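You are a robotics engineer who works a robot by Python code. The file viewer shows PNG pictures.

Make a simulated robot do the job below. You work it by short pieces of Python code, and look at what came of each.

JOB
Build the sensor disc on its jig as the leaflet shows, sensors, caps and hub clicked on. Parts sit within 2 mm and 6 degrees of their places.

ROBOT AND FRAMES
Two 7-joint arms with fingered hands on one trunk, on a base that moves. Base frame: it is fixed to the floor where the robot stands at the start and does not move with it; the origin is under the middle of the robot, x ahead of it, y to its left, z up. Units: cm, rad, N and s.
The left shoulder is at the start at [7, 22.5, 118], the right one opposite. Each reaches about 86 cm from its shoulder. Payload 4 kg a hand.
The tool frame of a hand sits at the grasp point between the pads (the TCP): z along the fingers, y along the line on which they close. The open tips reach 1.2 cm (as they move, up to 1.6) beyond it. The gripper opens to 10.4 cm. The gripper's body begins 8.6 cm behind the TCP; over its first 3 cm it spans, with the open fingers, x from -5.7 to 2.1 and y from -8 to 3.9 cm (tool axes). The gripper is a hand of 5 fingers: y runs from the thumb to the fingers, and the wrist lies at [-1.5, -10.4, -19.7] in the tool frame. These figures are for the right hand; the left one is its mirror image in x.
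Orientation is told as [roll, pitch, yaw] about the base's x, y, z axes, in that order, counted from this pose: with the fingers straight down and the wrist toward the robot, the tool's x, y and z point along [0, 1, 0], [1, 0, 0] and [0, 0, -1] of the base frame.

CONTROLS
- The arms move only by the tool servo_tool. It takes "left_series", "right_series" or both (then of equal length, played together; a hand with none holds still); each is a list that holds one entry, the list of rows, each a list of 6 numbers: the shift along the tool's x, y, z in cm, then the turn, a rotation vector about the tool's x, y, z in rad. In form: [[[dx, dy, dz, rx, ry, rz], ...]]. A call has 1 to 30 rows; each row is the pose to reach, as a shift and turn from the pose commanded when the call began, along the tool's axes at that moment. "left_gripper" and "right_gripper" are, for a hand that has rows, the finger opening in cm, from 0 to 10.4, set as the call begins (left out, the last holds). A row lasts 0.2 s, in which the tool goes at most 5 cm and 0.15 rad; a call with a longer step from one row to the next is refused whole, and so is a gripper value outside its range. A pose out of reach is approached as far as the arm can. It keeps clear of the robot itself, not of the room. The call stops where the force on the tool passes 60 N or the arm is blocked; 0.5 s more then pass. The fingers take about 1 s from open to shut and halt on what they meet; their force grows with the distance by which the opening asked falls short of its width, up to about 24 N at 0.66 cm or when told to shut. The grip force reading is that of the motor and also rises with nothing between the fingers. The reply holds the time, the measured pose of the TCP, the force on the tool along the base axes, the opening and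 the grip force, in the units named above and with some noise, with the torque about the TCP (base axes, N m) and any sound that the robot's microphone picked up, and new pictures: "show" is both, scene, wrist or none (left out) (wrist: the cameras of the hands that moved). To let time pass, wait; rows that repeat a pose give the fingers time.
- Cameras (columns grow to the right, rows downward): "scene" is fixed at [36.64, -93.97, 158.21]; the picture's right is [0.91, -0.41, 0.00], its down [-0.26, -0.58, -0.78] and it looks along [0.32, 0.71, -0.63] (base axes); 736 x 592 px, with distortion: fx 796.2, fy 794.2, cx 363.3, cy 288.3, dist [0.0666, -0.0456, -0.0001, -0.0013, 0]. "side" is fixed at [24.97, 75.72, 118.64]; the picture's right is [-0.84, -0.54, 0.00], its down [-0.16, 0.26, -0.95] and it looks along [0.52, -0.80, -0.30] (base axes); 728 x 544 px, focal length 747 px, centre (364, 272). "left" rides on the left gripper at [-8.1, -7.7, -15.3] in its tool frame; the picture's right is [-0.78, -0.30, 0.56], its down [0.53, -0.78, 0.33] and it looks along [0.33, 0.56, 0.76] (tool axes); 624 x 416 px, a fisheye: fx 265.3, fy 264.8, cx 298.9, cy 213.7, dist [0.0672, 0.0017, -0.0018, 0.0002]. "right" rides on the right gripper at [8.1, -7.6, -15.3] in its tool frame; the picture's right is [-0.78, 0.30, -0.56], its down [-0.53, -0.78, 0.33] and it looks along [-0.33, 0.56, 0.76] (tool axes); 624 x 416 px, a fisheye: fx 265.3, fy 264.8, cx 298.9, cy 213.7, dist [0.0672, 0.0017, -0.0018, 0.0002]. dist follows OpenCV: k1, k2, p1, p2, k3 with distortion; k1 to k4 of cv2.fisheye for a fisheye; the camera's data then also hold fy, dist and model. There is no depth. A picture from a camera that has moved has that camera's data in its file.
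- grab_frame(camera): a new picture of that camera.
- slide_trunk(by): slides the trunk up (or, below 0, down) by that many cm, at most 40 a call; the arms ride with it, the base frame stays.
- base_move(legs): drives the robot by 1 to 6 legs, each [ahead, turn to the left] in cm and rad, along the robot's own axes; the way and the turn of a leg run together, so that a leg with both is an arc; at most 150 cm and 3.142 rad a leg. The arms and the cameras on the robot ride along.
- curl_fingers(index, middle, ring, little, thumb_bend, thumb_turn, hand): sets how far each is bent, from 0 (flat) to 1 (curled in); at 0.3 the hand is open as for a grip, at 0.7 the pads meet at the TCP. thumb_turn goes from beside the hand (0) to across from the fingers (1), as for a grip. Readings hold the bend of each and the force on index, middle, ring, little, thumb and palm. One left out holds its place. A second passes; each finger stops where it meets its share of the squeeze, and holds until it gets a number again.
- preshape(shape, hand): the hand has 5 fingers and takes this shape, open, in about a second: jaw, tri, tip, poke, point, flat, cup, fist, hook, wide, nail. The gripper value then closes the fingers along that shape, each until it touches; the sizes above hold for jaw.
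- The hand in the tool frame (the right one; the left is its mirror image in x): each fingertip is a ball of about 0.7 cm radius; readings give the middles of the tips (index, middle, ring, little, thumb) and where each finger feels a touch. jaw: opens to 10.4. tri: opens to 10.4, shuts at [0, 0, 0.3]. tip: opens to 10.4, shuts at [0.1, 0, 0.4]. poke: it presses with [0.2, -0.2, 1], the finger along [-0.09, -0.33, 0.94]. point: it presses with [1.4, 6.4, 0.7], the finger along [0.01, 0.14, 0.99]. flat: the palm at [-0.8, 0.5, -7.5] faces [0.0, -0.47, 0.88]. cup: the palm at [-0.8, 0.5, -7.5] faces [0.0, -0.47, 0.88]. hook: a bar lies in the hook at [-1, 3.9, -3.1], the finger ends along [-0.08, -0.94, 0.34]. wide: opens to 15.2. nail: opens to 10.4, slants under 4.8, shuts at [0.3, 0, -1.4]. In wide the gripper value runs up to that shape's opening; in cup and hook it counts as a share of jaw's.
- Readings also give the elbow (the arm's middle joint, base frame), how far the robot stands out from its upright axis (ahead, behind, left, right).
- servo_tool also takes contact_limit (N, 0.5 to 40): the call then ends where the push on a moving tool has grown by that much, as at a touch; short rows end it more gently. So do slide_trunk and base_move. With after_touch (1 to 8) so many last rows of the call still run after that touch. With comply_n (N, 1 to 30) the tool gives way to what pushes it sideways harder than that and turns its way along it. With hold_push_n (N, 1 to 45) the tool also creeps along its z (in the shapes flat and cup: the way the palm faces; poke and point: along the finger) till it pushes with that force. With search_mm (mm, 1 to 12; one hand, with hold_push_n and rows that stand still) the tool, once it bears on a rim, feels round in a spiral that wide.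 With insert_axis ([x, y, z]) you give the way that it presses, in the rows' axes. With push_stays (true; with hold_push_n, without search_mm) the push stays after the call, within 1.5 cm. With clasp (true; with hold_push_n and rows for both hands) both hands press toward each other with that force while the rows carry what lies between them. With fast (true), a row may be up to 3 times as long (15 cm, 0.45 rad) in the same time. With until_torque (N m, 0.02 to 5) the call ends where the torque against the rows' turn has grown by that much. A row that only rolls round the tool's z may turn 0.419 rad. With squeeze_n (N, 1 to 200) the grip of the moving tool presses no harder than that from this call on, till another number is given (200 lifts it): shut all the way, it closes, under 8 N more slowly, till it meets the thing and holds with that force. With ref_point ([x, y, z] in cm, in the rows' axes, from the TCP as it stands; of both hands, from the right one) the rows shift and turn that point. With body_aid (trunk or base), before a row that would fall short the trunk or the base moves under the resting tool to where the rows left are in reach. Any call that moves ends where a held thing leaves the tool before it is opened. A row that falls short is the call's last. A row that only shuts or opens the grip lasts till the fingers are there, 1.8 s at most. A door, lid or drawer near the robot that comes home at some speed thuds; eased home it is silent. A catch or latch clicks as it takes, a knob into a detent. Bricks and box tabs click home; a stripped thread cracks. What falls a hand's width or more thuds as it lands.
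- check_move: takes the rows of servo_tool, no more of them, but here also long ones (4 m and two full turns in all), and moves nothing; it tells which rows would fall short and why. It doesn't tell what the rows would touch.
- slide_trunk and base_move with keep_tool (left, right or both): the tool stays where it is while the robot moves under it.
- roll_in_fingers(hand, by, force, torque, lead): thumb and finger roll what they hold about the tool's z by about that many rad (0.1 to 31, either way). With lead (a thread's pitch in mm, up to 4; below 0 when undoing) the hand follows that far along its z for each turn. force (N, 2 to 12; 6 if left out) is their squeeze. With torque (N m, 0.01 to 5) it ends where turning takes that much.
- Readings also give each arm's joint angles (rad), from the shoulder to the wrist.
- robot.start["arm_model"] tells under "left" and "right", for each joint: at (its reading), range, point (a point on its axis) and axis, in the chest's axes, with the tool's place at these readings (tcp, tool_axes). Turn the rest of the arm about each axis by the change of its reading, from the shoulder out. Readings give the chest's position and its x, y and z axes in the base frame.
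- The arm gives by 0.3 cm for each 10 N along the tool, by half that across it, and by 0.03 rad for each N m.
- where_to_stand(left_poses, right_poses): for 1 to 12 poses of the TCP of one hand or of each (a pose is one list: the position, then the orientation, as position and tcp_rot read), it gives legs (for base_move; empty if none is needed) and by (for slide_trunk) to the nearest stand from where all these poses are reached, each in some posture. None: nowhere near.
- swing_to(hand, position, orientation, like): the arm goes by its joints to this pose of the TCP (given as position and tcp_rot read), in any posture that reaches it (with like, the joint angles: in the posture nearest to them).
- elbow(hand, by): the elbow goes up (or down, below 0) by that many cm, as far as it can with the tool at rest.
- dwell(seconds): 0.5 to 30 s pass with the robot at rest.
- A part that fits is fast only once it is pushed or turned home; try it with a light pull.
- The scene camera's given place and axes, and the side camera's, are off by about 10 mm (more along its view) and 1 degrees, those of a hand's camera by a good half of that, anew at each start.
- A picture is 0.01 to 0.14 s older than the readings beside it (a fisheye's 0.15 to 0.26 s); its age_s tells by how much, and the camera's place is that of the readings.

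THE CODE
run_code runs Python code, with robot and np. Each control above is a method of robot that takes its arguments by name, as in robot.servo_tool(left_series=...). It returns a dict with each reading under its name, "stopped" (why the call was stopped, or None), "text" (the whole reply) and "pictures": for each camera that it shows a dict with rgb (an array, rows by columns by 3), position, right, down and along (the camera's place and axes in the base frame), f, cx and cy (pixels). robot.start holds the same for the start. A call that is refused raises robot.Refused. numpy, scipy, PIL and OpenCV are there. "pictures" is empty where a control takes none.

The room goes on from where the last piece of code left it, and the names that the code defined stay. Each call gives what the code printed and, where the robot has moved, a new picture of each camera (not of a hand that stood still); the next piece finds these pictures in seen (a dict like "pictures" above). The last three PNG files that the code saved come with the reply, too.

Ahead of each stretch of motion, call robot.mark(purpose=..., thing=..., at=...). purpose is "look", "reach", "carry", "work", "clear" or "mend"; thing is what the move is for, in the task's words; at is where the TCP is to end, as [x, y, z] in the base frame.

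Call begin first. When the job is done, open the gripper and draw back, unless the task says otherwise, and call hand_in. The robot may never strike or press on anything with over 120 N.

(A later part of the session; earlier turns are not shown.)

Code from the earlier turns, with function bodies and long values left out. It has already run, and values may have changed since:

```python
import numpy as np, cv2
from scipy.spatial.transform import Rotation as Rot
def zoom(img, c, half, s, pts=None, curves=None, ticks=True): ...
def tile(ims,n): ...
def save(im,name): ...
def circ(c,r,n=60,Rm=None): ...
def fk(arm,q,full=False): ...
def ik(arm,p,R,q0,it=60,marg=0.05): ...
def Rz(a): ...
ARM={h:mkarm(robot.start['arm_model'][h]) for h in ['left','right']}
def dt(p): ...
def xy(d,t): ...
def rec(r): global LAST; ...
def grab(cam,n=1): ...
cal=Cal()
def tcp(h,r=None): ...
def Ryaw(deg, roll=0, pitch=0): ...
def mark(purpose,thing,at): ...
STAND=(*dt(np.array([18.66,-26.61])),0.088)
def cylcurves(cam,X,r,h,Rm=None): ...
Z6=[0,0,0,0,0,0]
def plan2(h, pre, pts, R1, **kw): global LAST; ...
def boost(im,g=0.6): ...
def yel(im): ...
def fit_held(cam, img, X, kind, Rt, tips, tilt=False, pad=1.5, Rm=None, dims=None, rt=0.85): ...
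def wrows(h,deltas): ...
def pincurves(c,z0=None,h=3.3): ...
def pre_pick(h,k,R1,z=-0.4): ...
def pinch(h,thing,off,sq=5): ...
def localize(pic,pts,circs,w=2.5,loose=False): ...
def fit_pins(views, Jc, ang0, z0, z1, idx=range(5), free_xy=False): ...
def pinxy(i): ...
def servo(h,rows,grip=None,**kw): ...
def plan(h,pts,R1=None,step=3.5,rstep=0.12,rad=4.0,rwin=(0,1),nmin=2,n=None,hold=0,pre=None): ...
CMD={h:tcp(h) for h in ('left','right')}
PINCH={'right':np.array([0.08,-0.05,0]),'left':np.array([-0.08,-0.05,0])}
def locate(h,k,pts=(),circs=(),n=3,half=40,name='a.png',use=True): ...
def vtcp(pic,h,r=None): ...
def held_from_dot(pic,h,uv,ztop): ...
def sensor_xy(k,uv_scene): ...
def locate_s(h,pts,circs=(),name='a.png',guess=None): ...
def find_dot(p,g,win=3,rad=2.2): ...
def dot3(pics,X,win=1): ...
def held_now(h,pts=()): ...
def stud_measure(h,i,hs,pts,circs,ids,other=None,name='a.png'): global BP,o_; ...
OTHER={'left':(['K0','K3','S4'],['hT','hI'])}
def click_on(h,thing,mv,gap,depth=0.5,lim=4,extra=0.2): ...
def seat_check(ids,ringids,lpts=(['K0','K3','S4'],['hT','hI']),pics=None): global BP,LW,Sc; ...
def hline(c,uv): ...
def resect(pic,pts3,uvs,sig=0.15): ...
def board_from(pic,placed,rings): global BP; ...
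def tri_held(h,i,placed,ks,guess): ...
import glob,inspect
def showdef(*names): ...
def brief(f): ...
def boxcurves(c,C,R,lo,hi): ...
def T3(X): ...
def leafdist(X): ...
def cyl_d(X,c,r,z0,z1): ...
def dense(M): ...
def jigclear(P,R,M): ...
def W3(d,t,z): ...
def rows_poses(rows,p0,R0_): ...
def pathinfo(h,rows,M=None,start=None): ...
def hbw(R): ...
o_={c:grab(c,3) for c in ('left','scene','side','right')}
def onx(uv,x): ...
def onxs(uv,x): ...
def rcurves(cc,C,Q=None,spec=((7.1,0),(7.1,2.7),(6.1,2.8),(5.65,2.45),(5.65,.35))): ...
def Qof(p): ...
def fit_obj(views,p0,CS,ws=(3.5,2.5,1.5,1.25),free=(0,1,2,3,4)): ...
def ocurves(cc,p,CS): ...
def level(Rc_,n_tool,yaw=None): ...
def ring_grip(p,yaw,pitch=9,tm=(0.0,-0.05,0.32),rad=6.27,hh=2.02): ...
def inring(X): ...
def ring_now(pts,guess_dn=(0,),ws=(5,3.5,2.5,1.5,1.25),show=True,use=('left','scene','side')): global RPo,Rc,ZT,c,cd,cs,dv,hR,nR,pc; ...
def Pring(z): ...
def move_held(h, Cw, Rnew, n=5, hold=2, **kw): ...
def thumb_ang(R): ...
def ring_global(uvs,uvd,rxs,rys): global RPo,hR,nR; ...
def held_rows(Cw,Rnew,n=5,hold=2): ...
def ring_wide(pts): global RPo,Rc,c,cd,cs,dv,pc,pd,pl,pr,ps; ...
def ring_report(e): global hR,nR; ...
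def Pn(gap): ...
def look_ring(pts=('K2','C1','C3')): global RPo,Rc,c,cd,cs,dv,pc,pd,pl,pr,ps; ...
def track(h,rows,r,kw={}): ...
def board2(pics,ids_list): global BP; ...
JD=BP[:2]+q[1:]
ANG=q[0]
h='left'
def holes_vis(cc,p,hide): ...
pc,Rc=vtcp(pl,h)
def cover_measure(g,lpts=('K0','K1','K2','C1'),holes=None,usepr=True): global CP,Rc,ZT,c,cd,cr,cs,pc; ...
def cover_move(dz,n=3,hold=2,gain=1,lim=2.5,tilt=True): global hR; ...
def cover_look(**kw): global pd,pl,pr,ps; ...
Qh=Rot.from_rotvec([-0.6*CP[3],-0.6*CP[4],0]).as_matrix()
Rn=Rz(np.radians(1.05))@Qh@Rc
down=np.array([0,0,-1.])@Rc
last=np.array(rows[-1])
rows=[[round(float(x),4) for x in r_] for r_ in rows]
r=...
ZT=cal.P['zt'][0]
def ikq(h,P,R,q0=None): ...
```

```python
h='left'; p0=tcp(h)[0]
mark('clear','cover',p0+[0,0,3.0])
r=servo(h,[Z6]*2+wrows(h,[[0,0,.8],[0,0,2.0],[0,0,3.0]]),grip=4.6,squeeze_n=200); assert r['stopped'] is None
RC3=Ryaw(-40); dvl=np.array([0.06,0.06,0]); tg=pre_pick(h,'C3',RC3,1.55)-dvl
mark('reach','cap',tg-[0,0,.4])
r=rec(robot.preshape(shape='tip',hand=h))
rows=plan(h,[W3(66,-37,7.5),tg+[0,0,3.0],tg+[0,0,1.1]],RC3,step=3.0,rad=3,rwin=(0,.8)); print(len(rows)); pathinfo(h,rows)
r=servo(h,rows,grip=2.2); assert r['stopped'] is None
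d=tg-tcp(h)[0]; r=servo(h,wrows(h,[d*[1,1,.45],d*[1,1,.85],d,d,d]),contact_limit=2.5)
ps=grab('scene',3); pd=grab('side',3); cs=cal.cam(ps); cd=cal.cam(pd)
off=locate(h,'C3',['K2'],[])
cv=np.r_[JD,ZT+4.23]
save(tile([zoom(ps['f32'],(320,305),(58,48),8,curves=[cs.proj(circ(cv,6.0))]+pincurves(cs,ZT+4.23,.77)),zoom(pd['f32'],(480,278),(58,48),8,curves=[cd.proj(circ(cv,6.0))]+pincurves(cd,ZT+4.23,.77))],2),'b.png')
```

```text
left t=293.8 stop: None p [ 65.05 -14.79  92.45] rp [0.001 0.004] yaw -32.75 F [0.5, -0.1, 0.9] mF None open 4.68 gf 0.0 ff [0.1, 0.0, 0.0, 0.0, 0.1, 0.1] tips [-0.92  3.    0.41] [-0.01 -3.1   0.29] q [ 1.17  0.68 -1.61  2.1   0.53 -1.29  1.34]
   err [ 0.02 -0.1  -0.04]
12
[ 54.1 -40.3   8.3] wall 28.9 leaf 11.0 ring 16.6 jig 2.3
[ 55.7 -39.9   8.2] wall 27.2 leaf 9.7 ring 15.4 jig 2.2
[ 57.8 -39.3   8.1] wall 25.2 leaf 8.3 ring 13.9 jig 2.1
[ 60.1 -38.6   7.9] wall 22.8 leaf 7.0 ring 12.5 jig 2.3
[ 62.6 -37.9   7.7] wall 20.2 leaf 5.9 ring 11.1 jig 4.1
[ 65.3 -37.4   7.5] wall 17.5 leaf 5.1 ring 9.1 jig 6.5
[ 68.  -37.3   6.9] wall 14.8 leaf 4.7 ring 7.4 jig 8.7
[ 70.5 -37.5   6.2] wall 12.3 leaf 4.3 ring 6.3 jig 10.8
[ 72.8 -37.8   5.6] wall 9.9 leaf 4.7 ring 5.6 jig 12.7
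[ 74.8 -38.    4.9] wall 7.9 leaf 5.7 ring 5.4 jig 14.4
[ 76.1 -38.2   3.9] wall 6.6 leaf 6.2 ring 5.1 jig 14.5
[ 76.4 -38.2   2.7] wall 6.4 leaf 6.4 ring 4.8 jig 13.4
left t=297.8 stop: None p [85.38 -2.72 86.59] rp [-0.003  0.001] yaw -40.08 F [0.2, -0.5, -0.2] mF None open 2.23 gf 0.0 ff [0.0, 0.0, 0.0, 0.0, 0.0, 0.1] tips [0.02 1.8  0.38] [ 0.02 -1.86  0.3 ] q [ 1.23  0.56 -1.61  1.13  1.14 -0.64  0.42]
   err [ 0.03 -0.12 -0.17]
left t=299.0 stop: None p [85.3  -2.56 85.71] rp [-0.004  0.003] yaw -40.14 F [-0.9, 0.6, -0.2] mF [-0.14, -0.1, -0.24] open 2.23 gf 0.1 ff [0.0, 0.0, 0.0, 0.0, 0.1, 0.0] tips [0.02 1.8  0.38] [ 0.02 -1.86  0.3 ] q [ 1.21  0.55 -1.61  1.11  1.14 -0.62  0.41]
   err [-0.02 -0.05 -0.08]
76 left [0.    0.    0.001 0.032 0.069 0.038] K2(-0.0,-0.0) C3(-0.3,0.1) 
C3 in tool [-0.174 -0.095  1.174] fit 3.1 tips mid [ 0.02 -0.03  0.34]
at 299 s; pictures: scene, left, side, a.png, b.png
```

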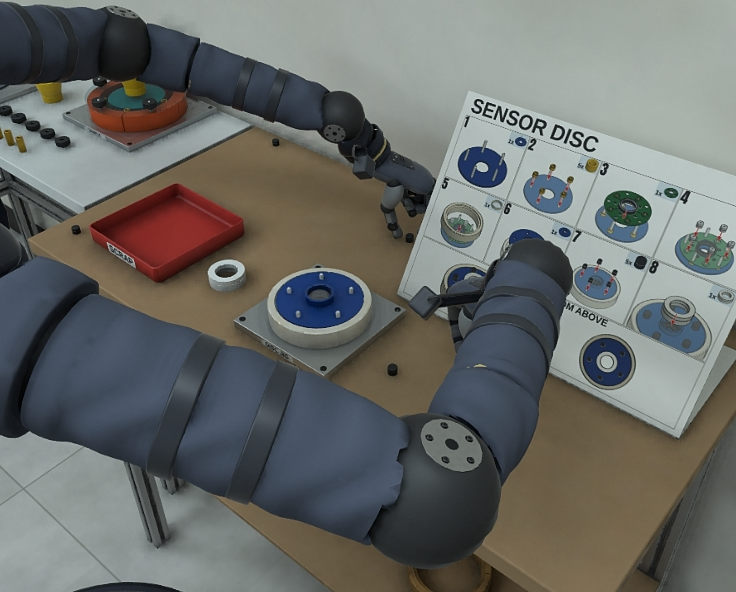

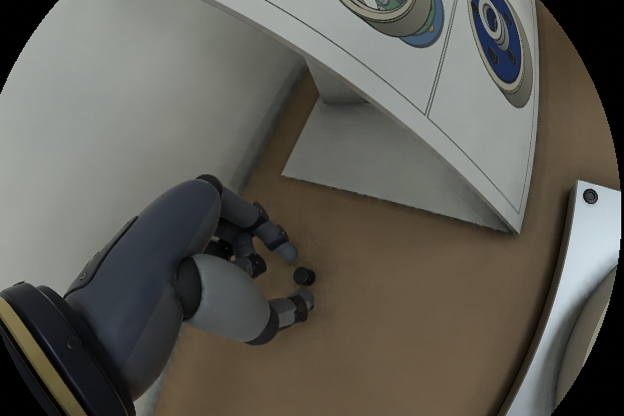

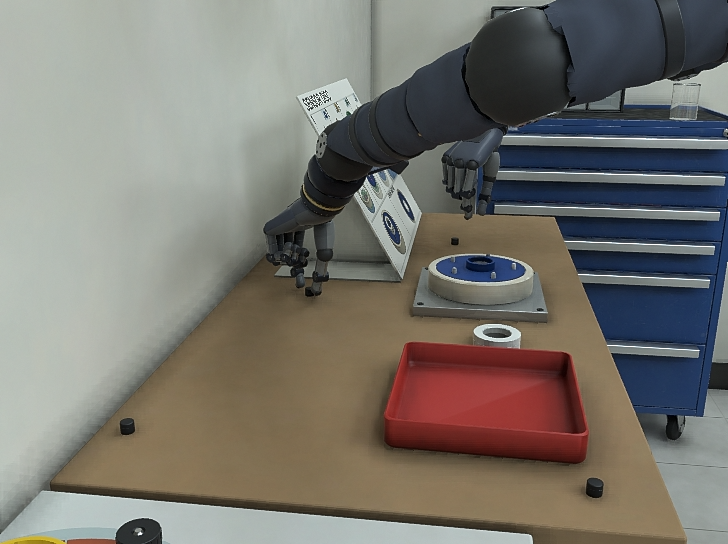

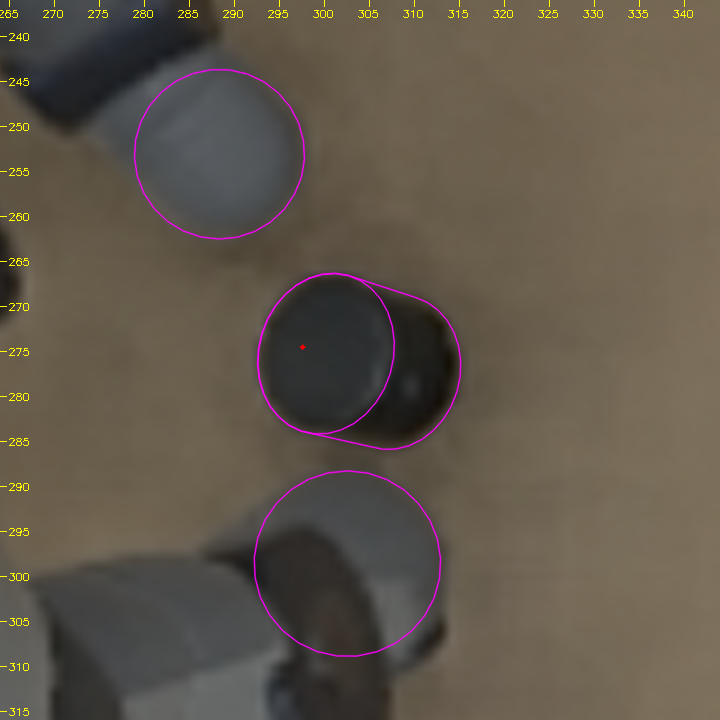

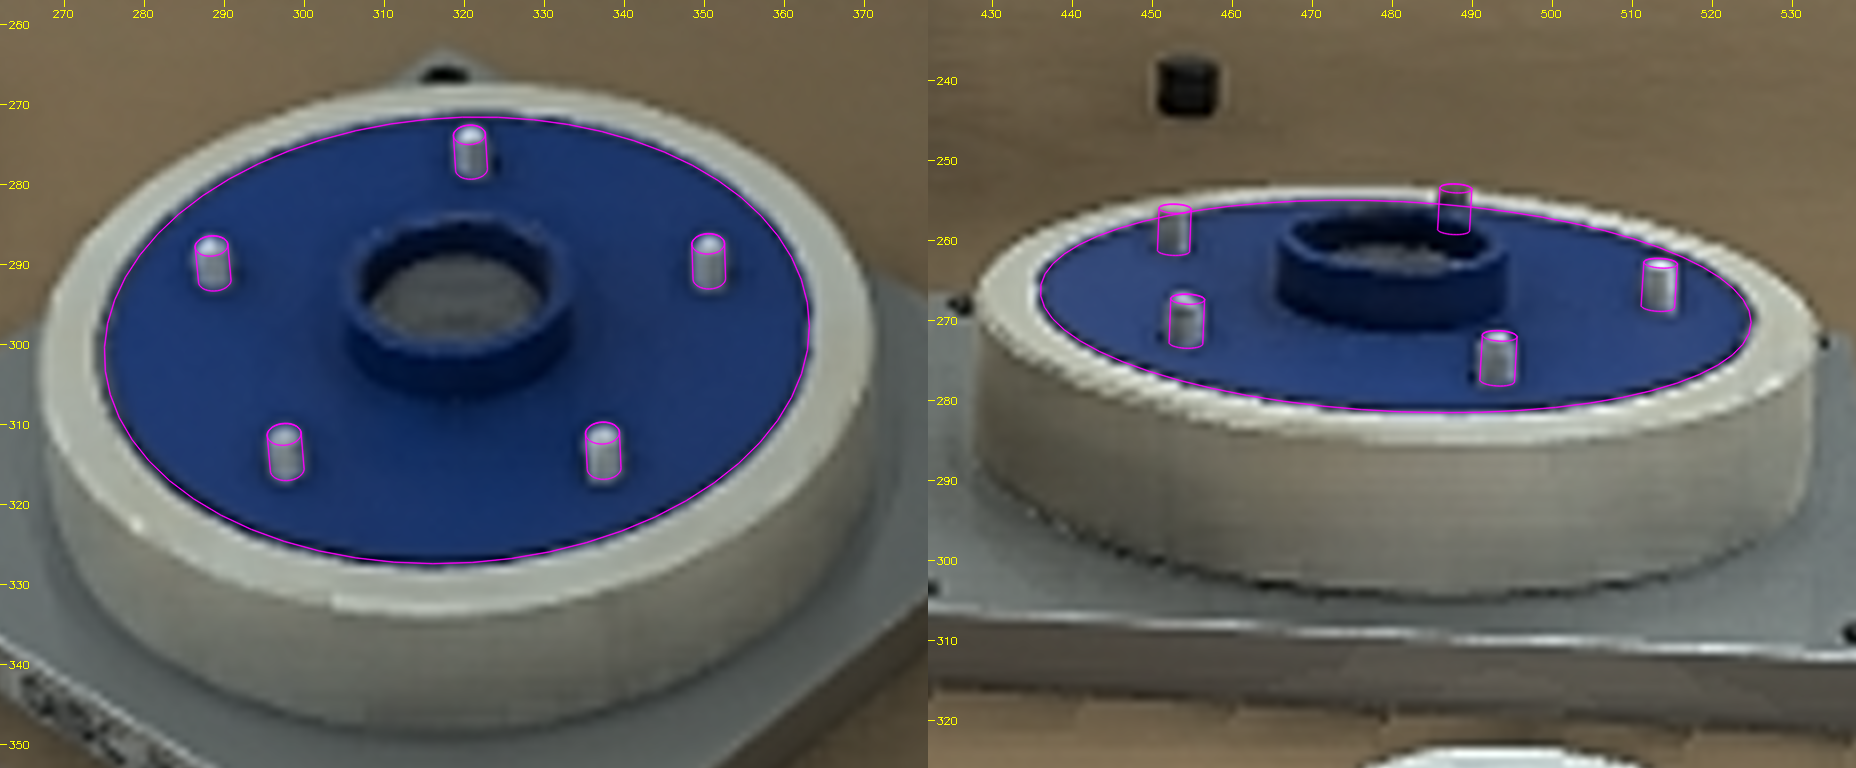

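```python
ZT=cal.P['zt'][0]; cs=cal.cam(ps); cd=cal.cam(pd)
q,e=fit_pins([(cs,ps['f32']),(cd,pd['f32'])],JD,ANG,ZT+4.45,ZT+4.8,free_xy=True); print('pins',np.degrees(q[0]),q[1:],e); JD=JD+q[1:]; ANG=q[0]; print(JD-cal.P['J'])
r=pinch(h,'cap',off,sq=8)
if r['left_grasp_force']<5: r=servo(h,[Z6]*2,grip=0,squeeze_n=8)
def held_cap(h,X0,pics=None,name='a.png',Rm=None,show=True):
    p=pics or grab(h,3)
    if 'vid' not in p: cal.addview(p)
    c=cal.cam(p); pc,Rc=vtcp(p,h); tp=pc+np.array([[0,1.3,.35],[0,-1.4,.3]])@Rc.T
    X,Q,e=fit_held(c,p['f32'],X0(pc,Rc),'C',None,tp,pad=2.5,rt=0.85)
    print('cap bottom in tool',(X-pc)@Rc,'fit %.1f'%e)
    if show: save(zoom(boost(p['f32'],0.55),c.proj(X+[0,0,.5]),30,12,curves=cylcurves(c,X,.645,1.03)),name)
    return (X-pc)@Rc
hb=held_cap(h,lambda pc,Rc:np.r_[(pc+Rc@[-.08,-.05,0])[:2],ZT])
```

```text
pins -151.25395854484475 [0.008 0.044] 0.09302581985921773
[0.012 0.004]
left t=300.5 stop: None p [85.36 -2.58 85.23] rp [-0.006  0.001] yaw -40.08 F [0.2, 2.2, 2.6] mF [-0.04, 0.17, 0.63] open 2.23 gf 0.1 ff [2.6, 0.1, 0.0, 0.0, 0.1, 0.0] tips [0.02 1.8  0.38] [ 0.02 -1.86  0.3 ] q [ 1.2   0.54 -1.61  1.1   1.13 -0.61  0.41]
   >> ['left_touch: [[-0.3, 2.02, 1.22], -, -, -, -]']
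left t=301.8 stop: None p [85.38 -2.63 85.24] rp [-0.004 -0.002] yaw -40.14 F [1.4, 0.7, 2.4] mF [1.4, 0.23, 3.06] open 0.88 gf 8.3 ff [8.2, 0.0, 0.0, 0.1, 6.9, 0.1] tips [-0.12  1.01  0.34] [ 0.   -1.33  0.28] q [ 1.2   0.54 -1.61  1.1   1.13 -0.61  0.41]
   >> ['left_touch: [[-0.11, 0.55, 0.54], -, -, -, [0.04, -0.68, 0.33]]']
cap bottom in tool [-0.025 -0.155  1.172] fit 4.1
at 302 s; pictures: scene, left, side, a.png
```

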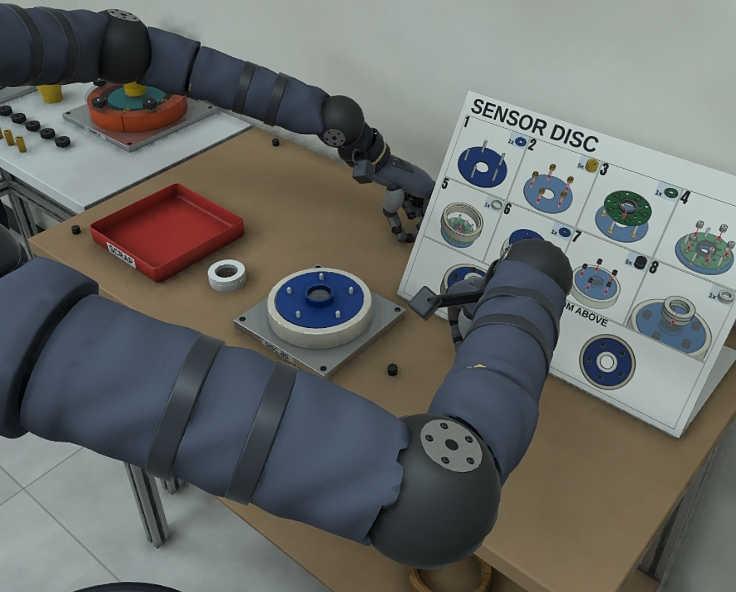

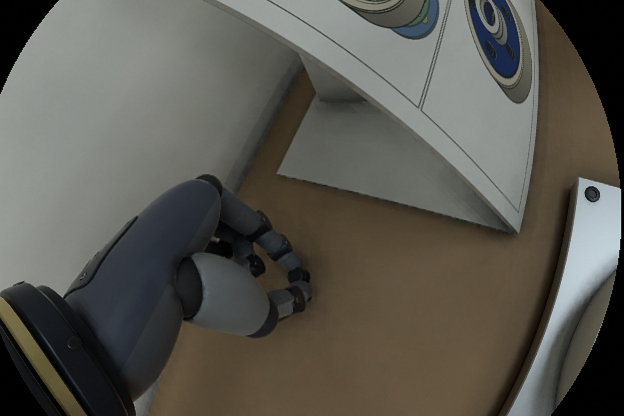

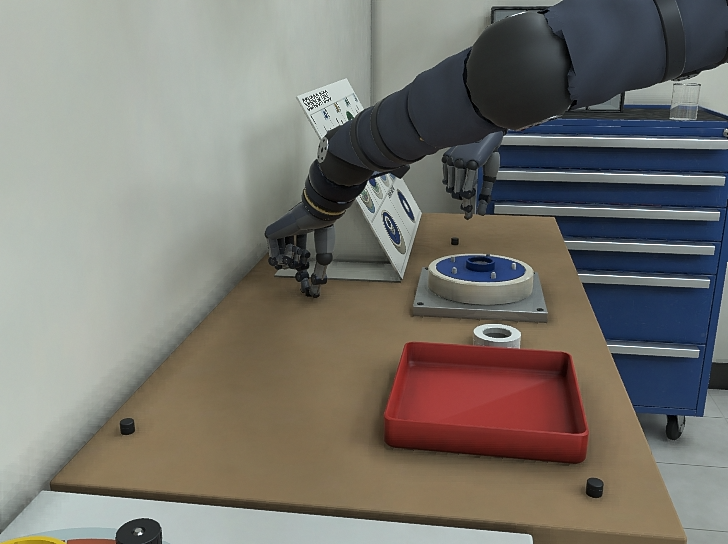

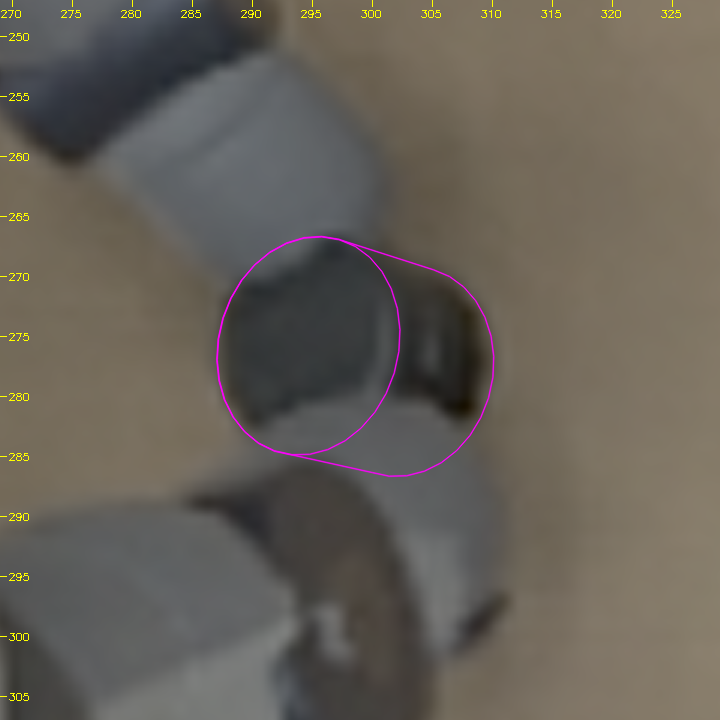

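```python
def cap_to_pin(h,i,R1,hb,via=(),dvv=np.zeros(3),gap=0.35,pre=None,rwin=(0.15,0.85)):
    ZT=cal.P['zt'][0]; C=np.r_[pinxy(i),ZT+5.0]; tg=C+[0,0,gap]-R1@hb-dvv; p0=CMD[h][0]; hi=tg+[0,0,1.0]
    pts=list(via) or [np.r_[p0[:2]+0.25*(tg[:2]-p0[:2]),hi[2]+0.6]]
    rows=plan(h,pts+[hi+[0,0,0.8],hi],R1,step=3.0,rad=3,rwin=rwin,pre=pre or wrows(h,[[0,0,.7],[0,0,1.6]]))
    mark('carry','cap',tg-[0,0,gap+0.77]); r=servo(h,rows)
    if r['stopped']: return r
    d=tg-tcp(h)[0]; return servo(h,wrows(h,[d*[1,1,.4],d*[1,1,.8],d,d,d]),contact_limit=2.5)
def cap_look(h,i,pts,other=None,z=None):
    global o_,CX
    o_={k:grab(k,3) for k in (h,'scene','side')+((other,) if other else ())}; p=o_[h]; localize(p,pts,[]); ZT=cal.P['zt'][0]
    if other: localize(o_[other],*OTHER[other])
    c=cal.cam(p); pc,Rc=vtcp(p,h); X0=pc+Rc@hb; tp=pc+np.array([[0,1.3,.35],[0,-1.4,.3]])@Rc.T
    X,Q,e=fit_held(c,p['f32'],X0,'C',None,tp,pad=2.5,rt=0.85); CX=X; C=np.r_[pinxy(i),ZT+5.0]
    print('cap in tool',(X-pc)@Rc,'move',C[:2]-X[:2],'gap %.2f'%(X[2]-C[2]),'fit %.1f'%e,'dv',pc-tcp(h)[0]); cap_show(i,X); return C[:2]-X[:2],X[2]-C[2]
def cap_show(i,X,name='a.png'):
    ims=[]
    for k,pp in o_.items():
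        cc=cal.cam(pp); s=np.linalg.norm(cc.proj(X)-cc.proj(X+cc.R[:,0]*1.0)); hf=int(round(2.0*s)); z_=max(6,int(360/hf))
        ims.append(zoom(boost(pp['f32'],.55),cc.proj(X+[0,0,.1]),hf,z_,curves=cylcurves(cc,X,.645,1.03)+cylcurves(cc,np.r_[pinxy(i),cal.P['zt'][0]+4.23],.28,.77)))
    save(tile(ims,2),name)
OTHER['left']=(['K0','K3'],['hT','hI'])
r=cap_to_pin(h,3,Ryaw(-40),hb,dvv=dvl); assert r['stopped'] is None
mv,gap=cap_look(h,3,['K0','K1','K2','C1'],other='right')
```

```text
left t=304.7 stop: None p [ 67.13 -10.72  91.47] rp [-0.003  0.002] yaw -40.08 F [0.3, 0.1, -0.8] mF None open 0.78 gf 7.9 ff [6.6, 0.0, 0.0, 0.0, 6.9, 0.1] tips [-0.12  1.01  0.34] [ 0.05 -1.17  0.27] q [ 1.18  0.8  -1.61  2.02  0.61 -1.05  1.1 ]
   >> ['left_touch: [[-0.11, 0.66, 0.52], -, -, -, [-0.13, -0.73, 0.41]]']
   err [-0.1   0.02 -0.15]
left t=305.8 stop: None p [ 67.37 -10.77  90.88] rp [-0.003  0.002] yaw -40.08 F [0.0, -0.1, -0.5] mF [0.04, 0.16, 0.16] open 0.78 gf 8.4 ff [6.7, 0.1, 0.0, 0.1, 6.9, 0.0] tips [-0.12  1.01  0.34] [ 0.05 -1.17  0.27] q [ 1.16  0.79 -1.61  2.    0.6  -1.03  1.1 ]
   >> ['left_touch: [[-0.06, 0.58, 0.48], -, -, -, [-0.1, -0.69, 0.39]]']
   err [ 0.06 -0.01  0.14]
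78 left [ 0.     0.001 -0.    -0.01  -0.002 -0.046] K0(-0.0,-0.0) K1(-0.0,-0.1) K2(0.1,0.2) C1(0.1,0.0) 
79 right [ 0.     0.001  0.001 -0.023 -0.023  0.015] K0(-0.1,-0.1) K1(-0.4,-0.0) K2(0.5,0.0) C1(0.0,0.1) 
cap in tool [-0.101 -0.141  1.172] move [-0.167  0.176] gap 0.54 fit 7.6 dv [ 0.096 -0.009 -0.061]
at 306 s; pictures: scene, left, side, a.png
```

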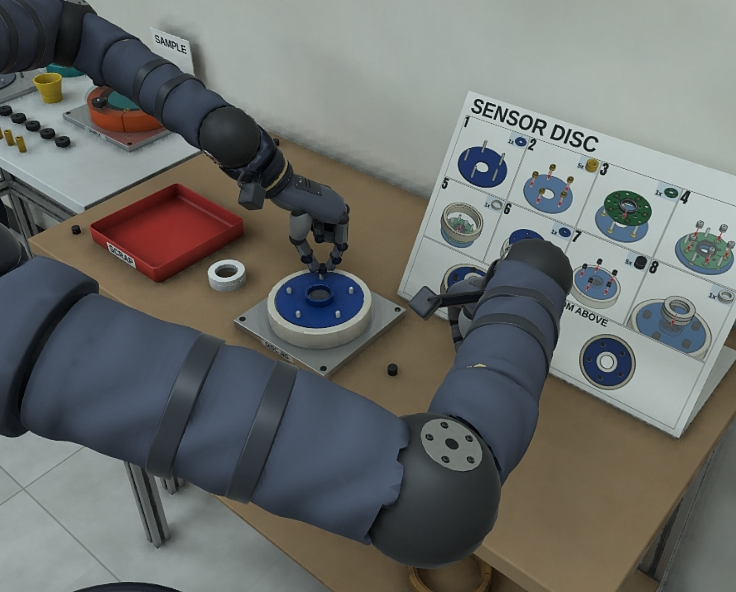

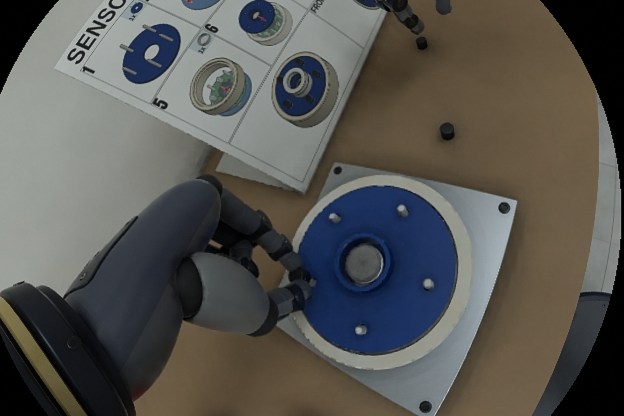

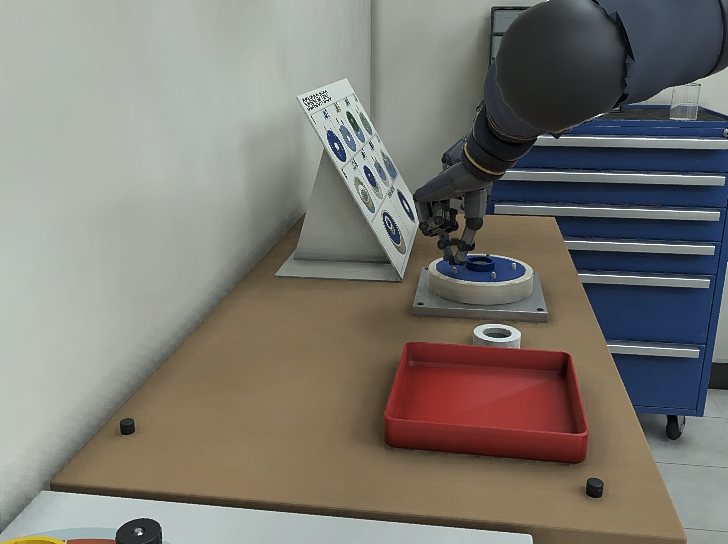

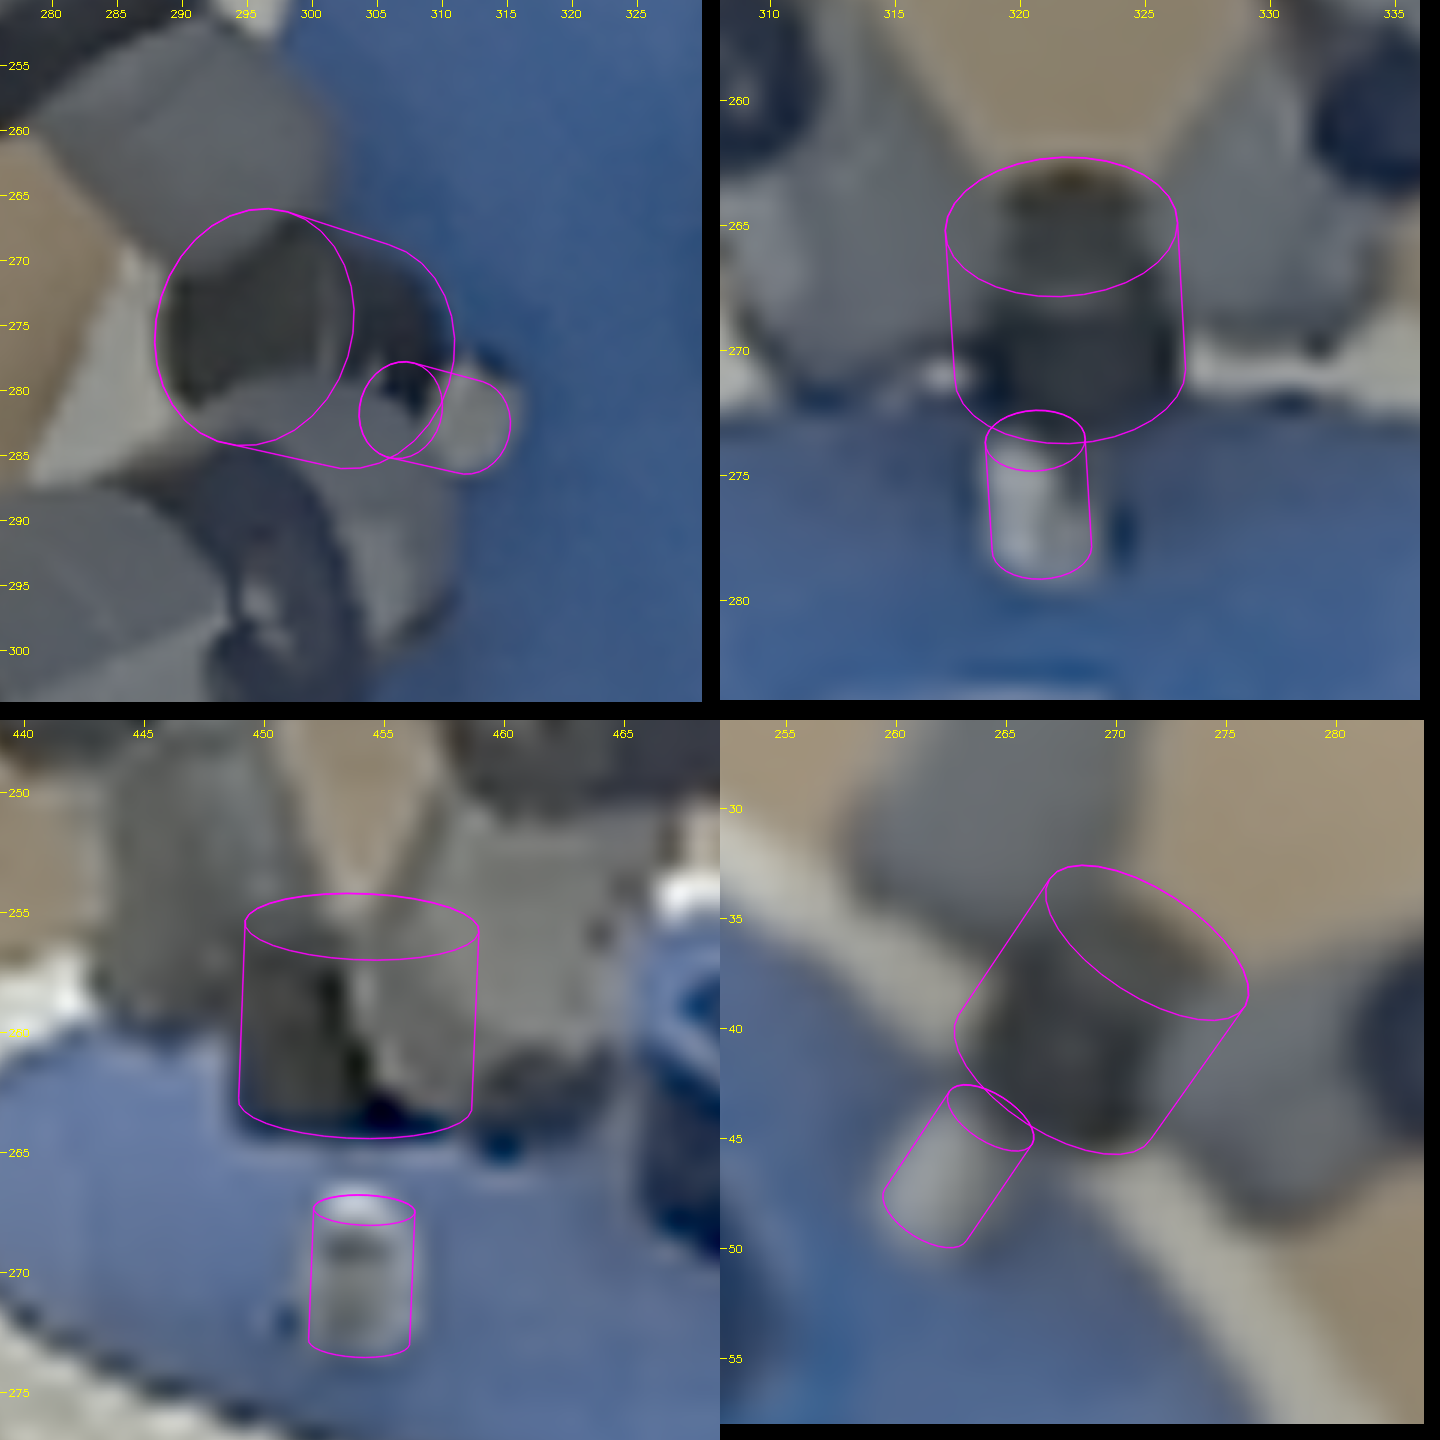

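```python
def cap_click(h,mv,gap,lim=5,extra=0.2):
    p=tcp(h)[0]; txy=p[:2]+mv; zs=p[2]-gap-0.77
    mark('work','cap',np.r_[txy,zs])
    dz=max(gap-0.18,0.05); r=servo(h,wrows(h,[np.r_[mv*.6,-dz*.4],np.r_[mv,-dz*.8],np.r_[mv,-dz]]),contact_limit=2.5)
    p=tcp(h)[0]; e=txy-p[:2]; print('   off line',-e.round(2),'gap',round(p[2]-zs-0.77,2))
    if r['stopped']: return r,zs
    n=int(np.ceil((p[2]-zs+extra)/0.15)); e=np.where(np.abs(e)<0.035,0,e)
    r=servo(h,wrows(h,[np.r_[e,-(p[2]-zs+extra)*(k/n)**1.15] for k in range(1,n+1)]),contact_limit=lim)
    print('above seat',round(tcp(h)[0][2]-zs,2),'heard' in r['text'],'off',(tcp(h)[0][:2]-txy).round(2)); return r,zs
r,zs=cap_click(h,mv,gap-0.03)
o_={k:grab(k,3) for k in ('left','scene','side','right')}; localize(o_['left'],['K0','K1','K2','C1'],[]); localize(o_['right'],*OTHER['right'])
cap_show(3,np.r_[pinxy(3),cal.P['zt'][0]+4.23])
```

```text
left t=306.7 stop: None p [ 67.24 -10.65  90.39] rp [-0.003  0.004] yaw -40.08 F [1.0, 0.7, 0.4] mF None open 0.7 gf 8.4 ff [6.7, 0.0, 0.1, 0.1, 6.5, 0.0] tips [-0.07  1.01  0.5 ] [-0.1  -1.06  0.19] q [ 1.16  0.8  -1.61  2.01  0.59 -1.03  1.1 ]
   >> ['left_touch: [[-0.14, 0.67, 0.5], -, -, -, [-0.14, -0.59, 0.37]]']
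   err [ 0.08 -0.06 -0.05]
   off line [ 0.04 -0.06] gap 0.02
left t=308.4 stop: None p [ 67.1  -10.69  89.68] rp [-0.004 -0.001] yaw -40.14 F [0.1, 0.8, 5.1] mF None open 0.66 gf 7.6 ff [8.2, 0.1, 0.1, 0.0, 8.2, 0.0] tips [-0.07  1.01  0.5 ] [-0.1  -1.06  0.19] q [ 1.14  0.8  -1.61  2.    0.56 -1.02  1.11]
   >> ['left_touch: [[-0.1, 0.58, 0.6], -, -, -, [-0.06, -0.64, 0.41]]']
   err [-0.04 -0.15  0.25]
above seat 0.08 False off [-0.1 -0.1]
80 left [-0.001  0.001 -0.    -0.028 -0.011  0.071] K0(-0.1,0.1) K1(0.0,-0.1) K2(-0.1,0.0) C1(0.1,-0.1) 
81 right [ 0.     0.001  0.001 -0.034 -0.011  0.017] K0(-0.2,-0.0) K1(-0.3,-0.2) K2(0.5,0.1) C1(0.0,-0.0)
at 308 s; pictures: scene, left, side, a.png
```

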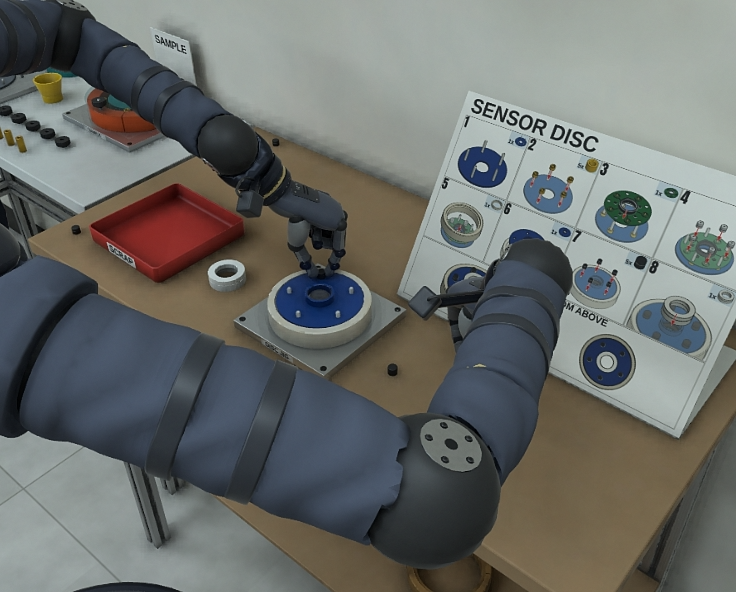

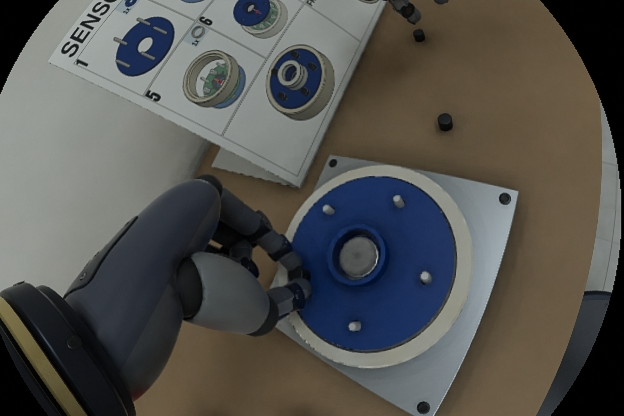

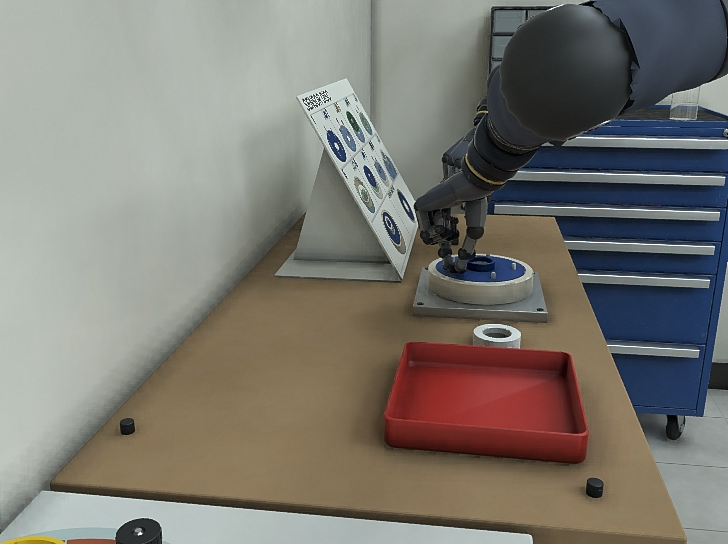

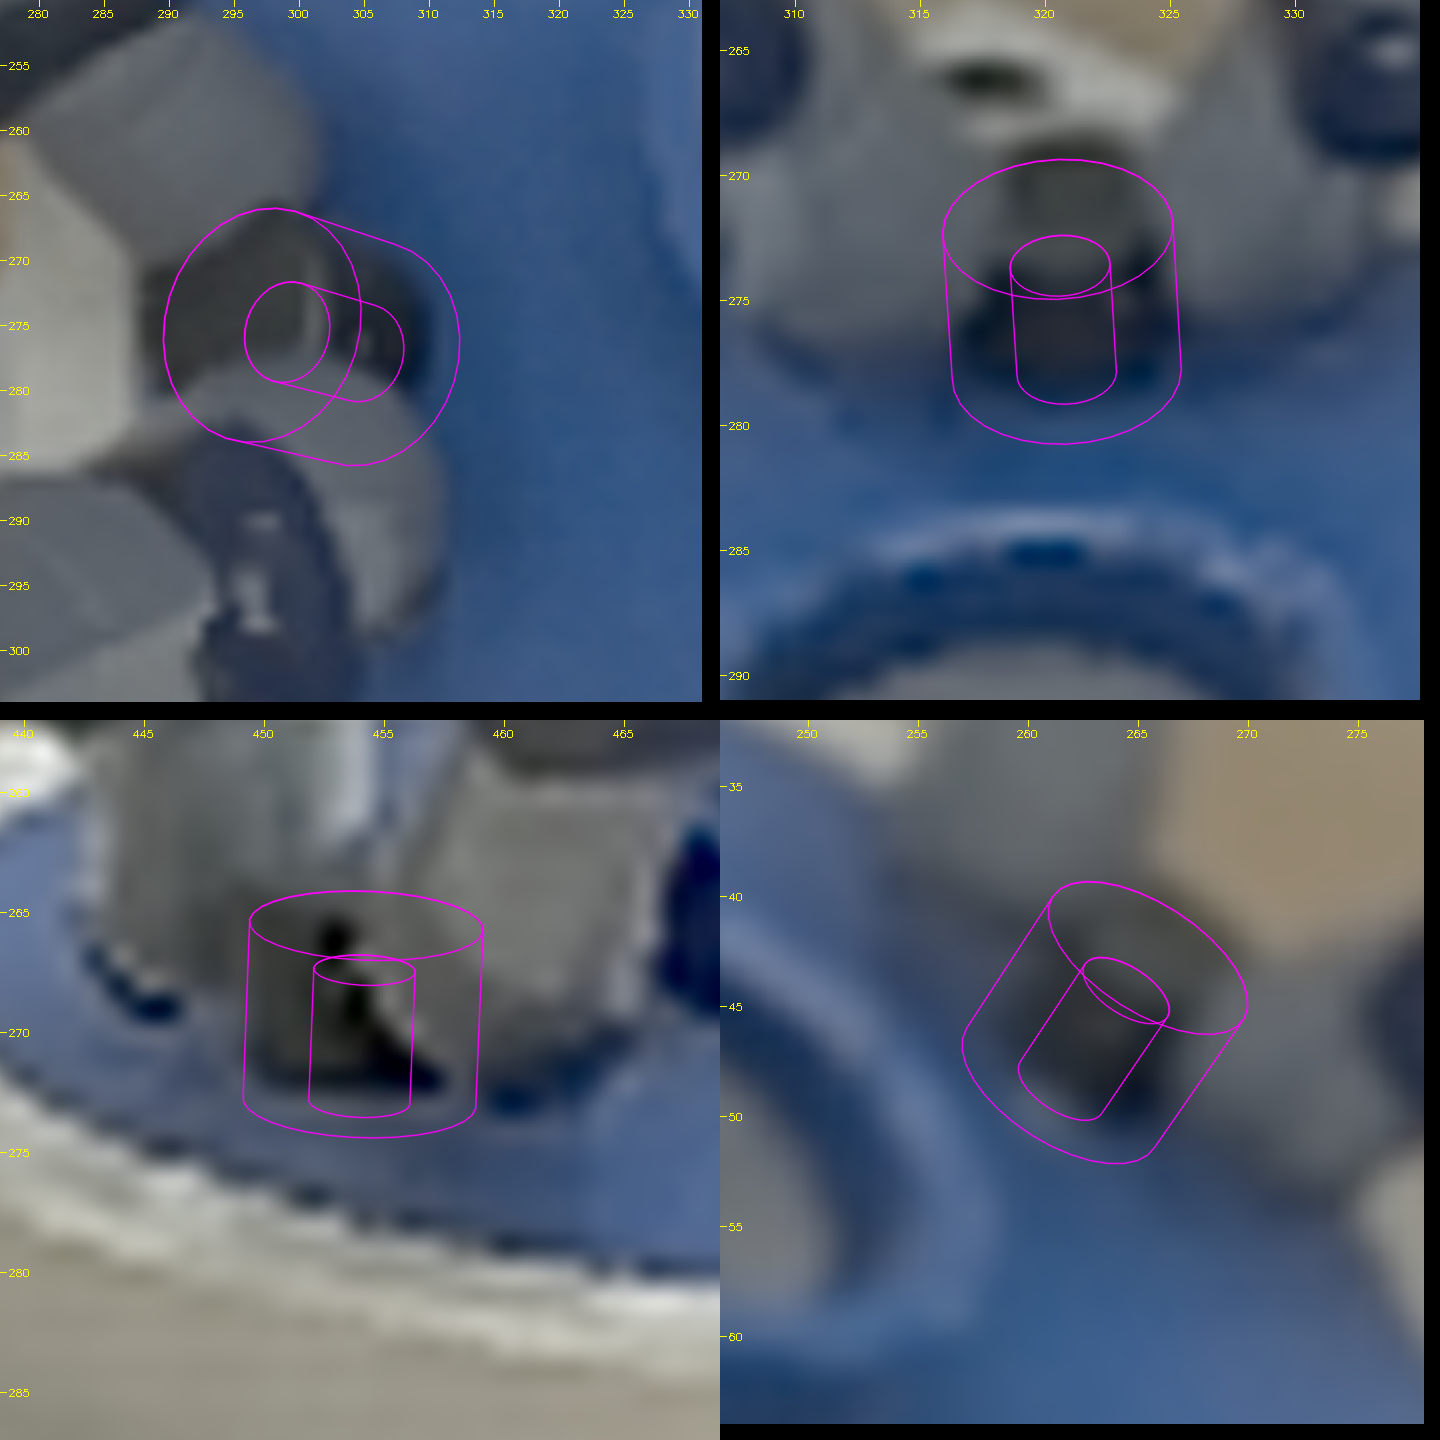

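```python
r=servo(h,wrows(h,[[0.03,0.05,-z] for z in (0.08,0.16,0.24,0.32,0.4,0.46)]),contact_limit=7,squeeze_n=10)
print('above seat',round(tcp(h)[0][2]-zs,2))
o_={k:grab(k,3) for k in ('left','scene','side','right')}; localize(o_['left'],['K0','K1','K2','C1'],[]); localize(o_['right'],*OTHER['right'])
cap_show(3,np.r_[pinxy(3),cal.P['zt'][0]+4.23])
```

```text
left t=309.8 stop: None p [ 67.22 -10.6   89.52] rp [-0.004 -0.003] yaw -40.14 F [-1.2, -0.3, 8.1] mF None open 0.82 gf 9.6 ff [11.6, 0.0, 0.0, 0.0, 11.3, 0.0] tips [-0.11  0.93  0.37] [-0.01 -1.23  0.22] q [ 1.13  0.8  -1.61  1.99  0.56 -1.01  1.11]
   >> ['left_touch: [[-0.08, 0.76, 0.55], -, -, -, [0.01, -0.68, 0.41]]']
   err [ 0.05 -0.11  0.55]
above seat -0.08
82 left [-0.     0.    -0.    -0.06   0.03   0.015] K1(0.1,0.1) K2(-0.2,0.2) C1(0.0,-0.1) 
83 right [-0.001 -0.001  0.001  0.046 -0.074 -0.028] K0(-0.2,-0.1) K1(-0.1,0.2) K2(0.3,0.3) C1(0.1,0.5)
at 310 s; pictures: scene, side, a.png
```

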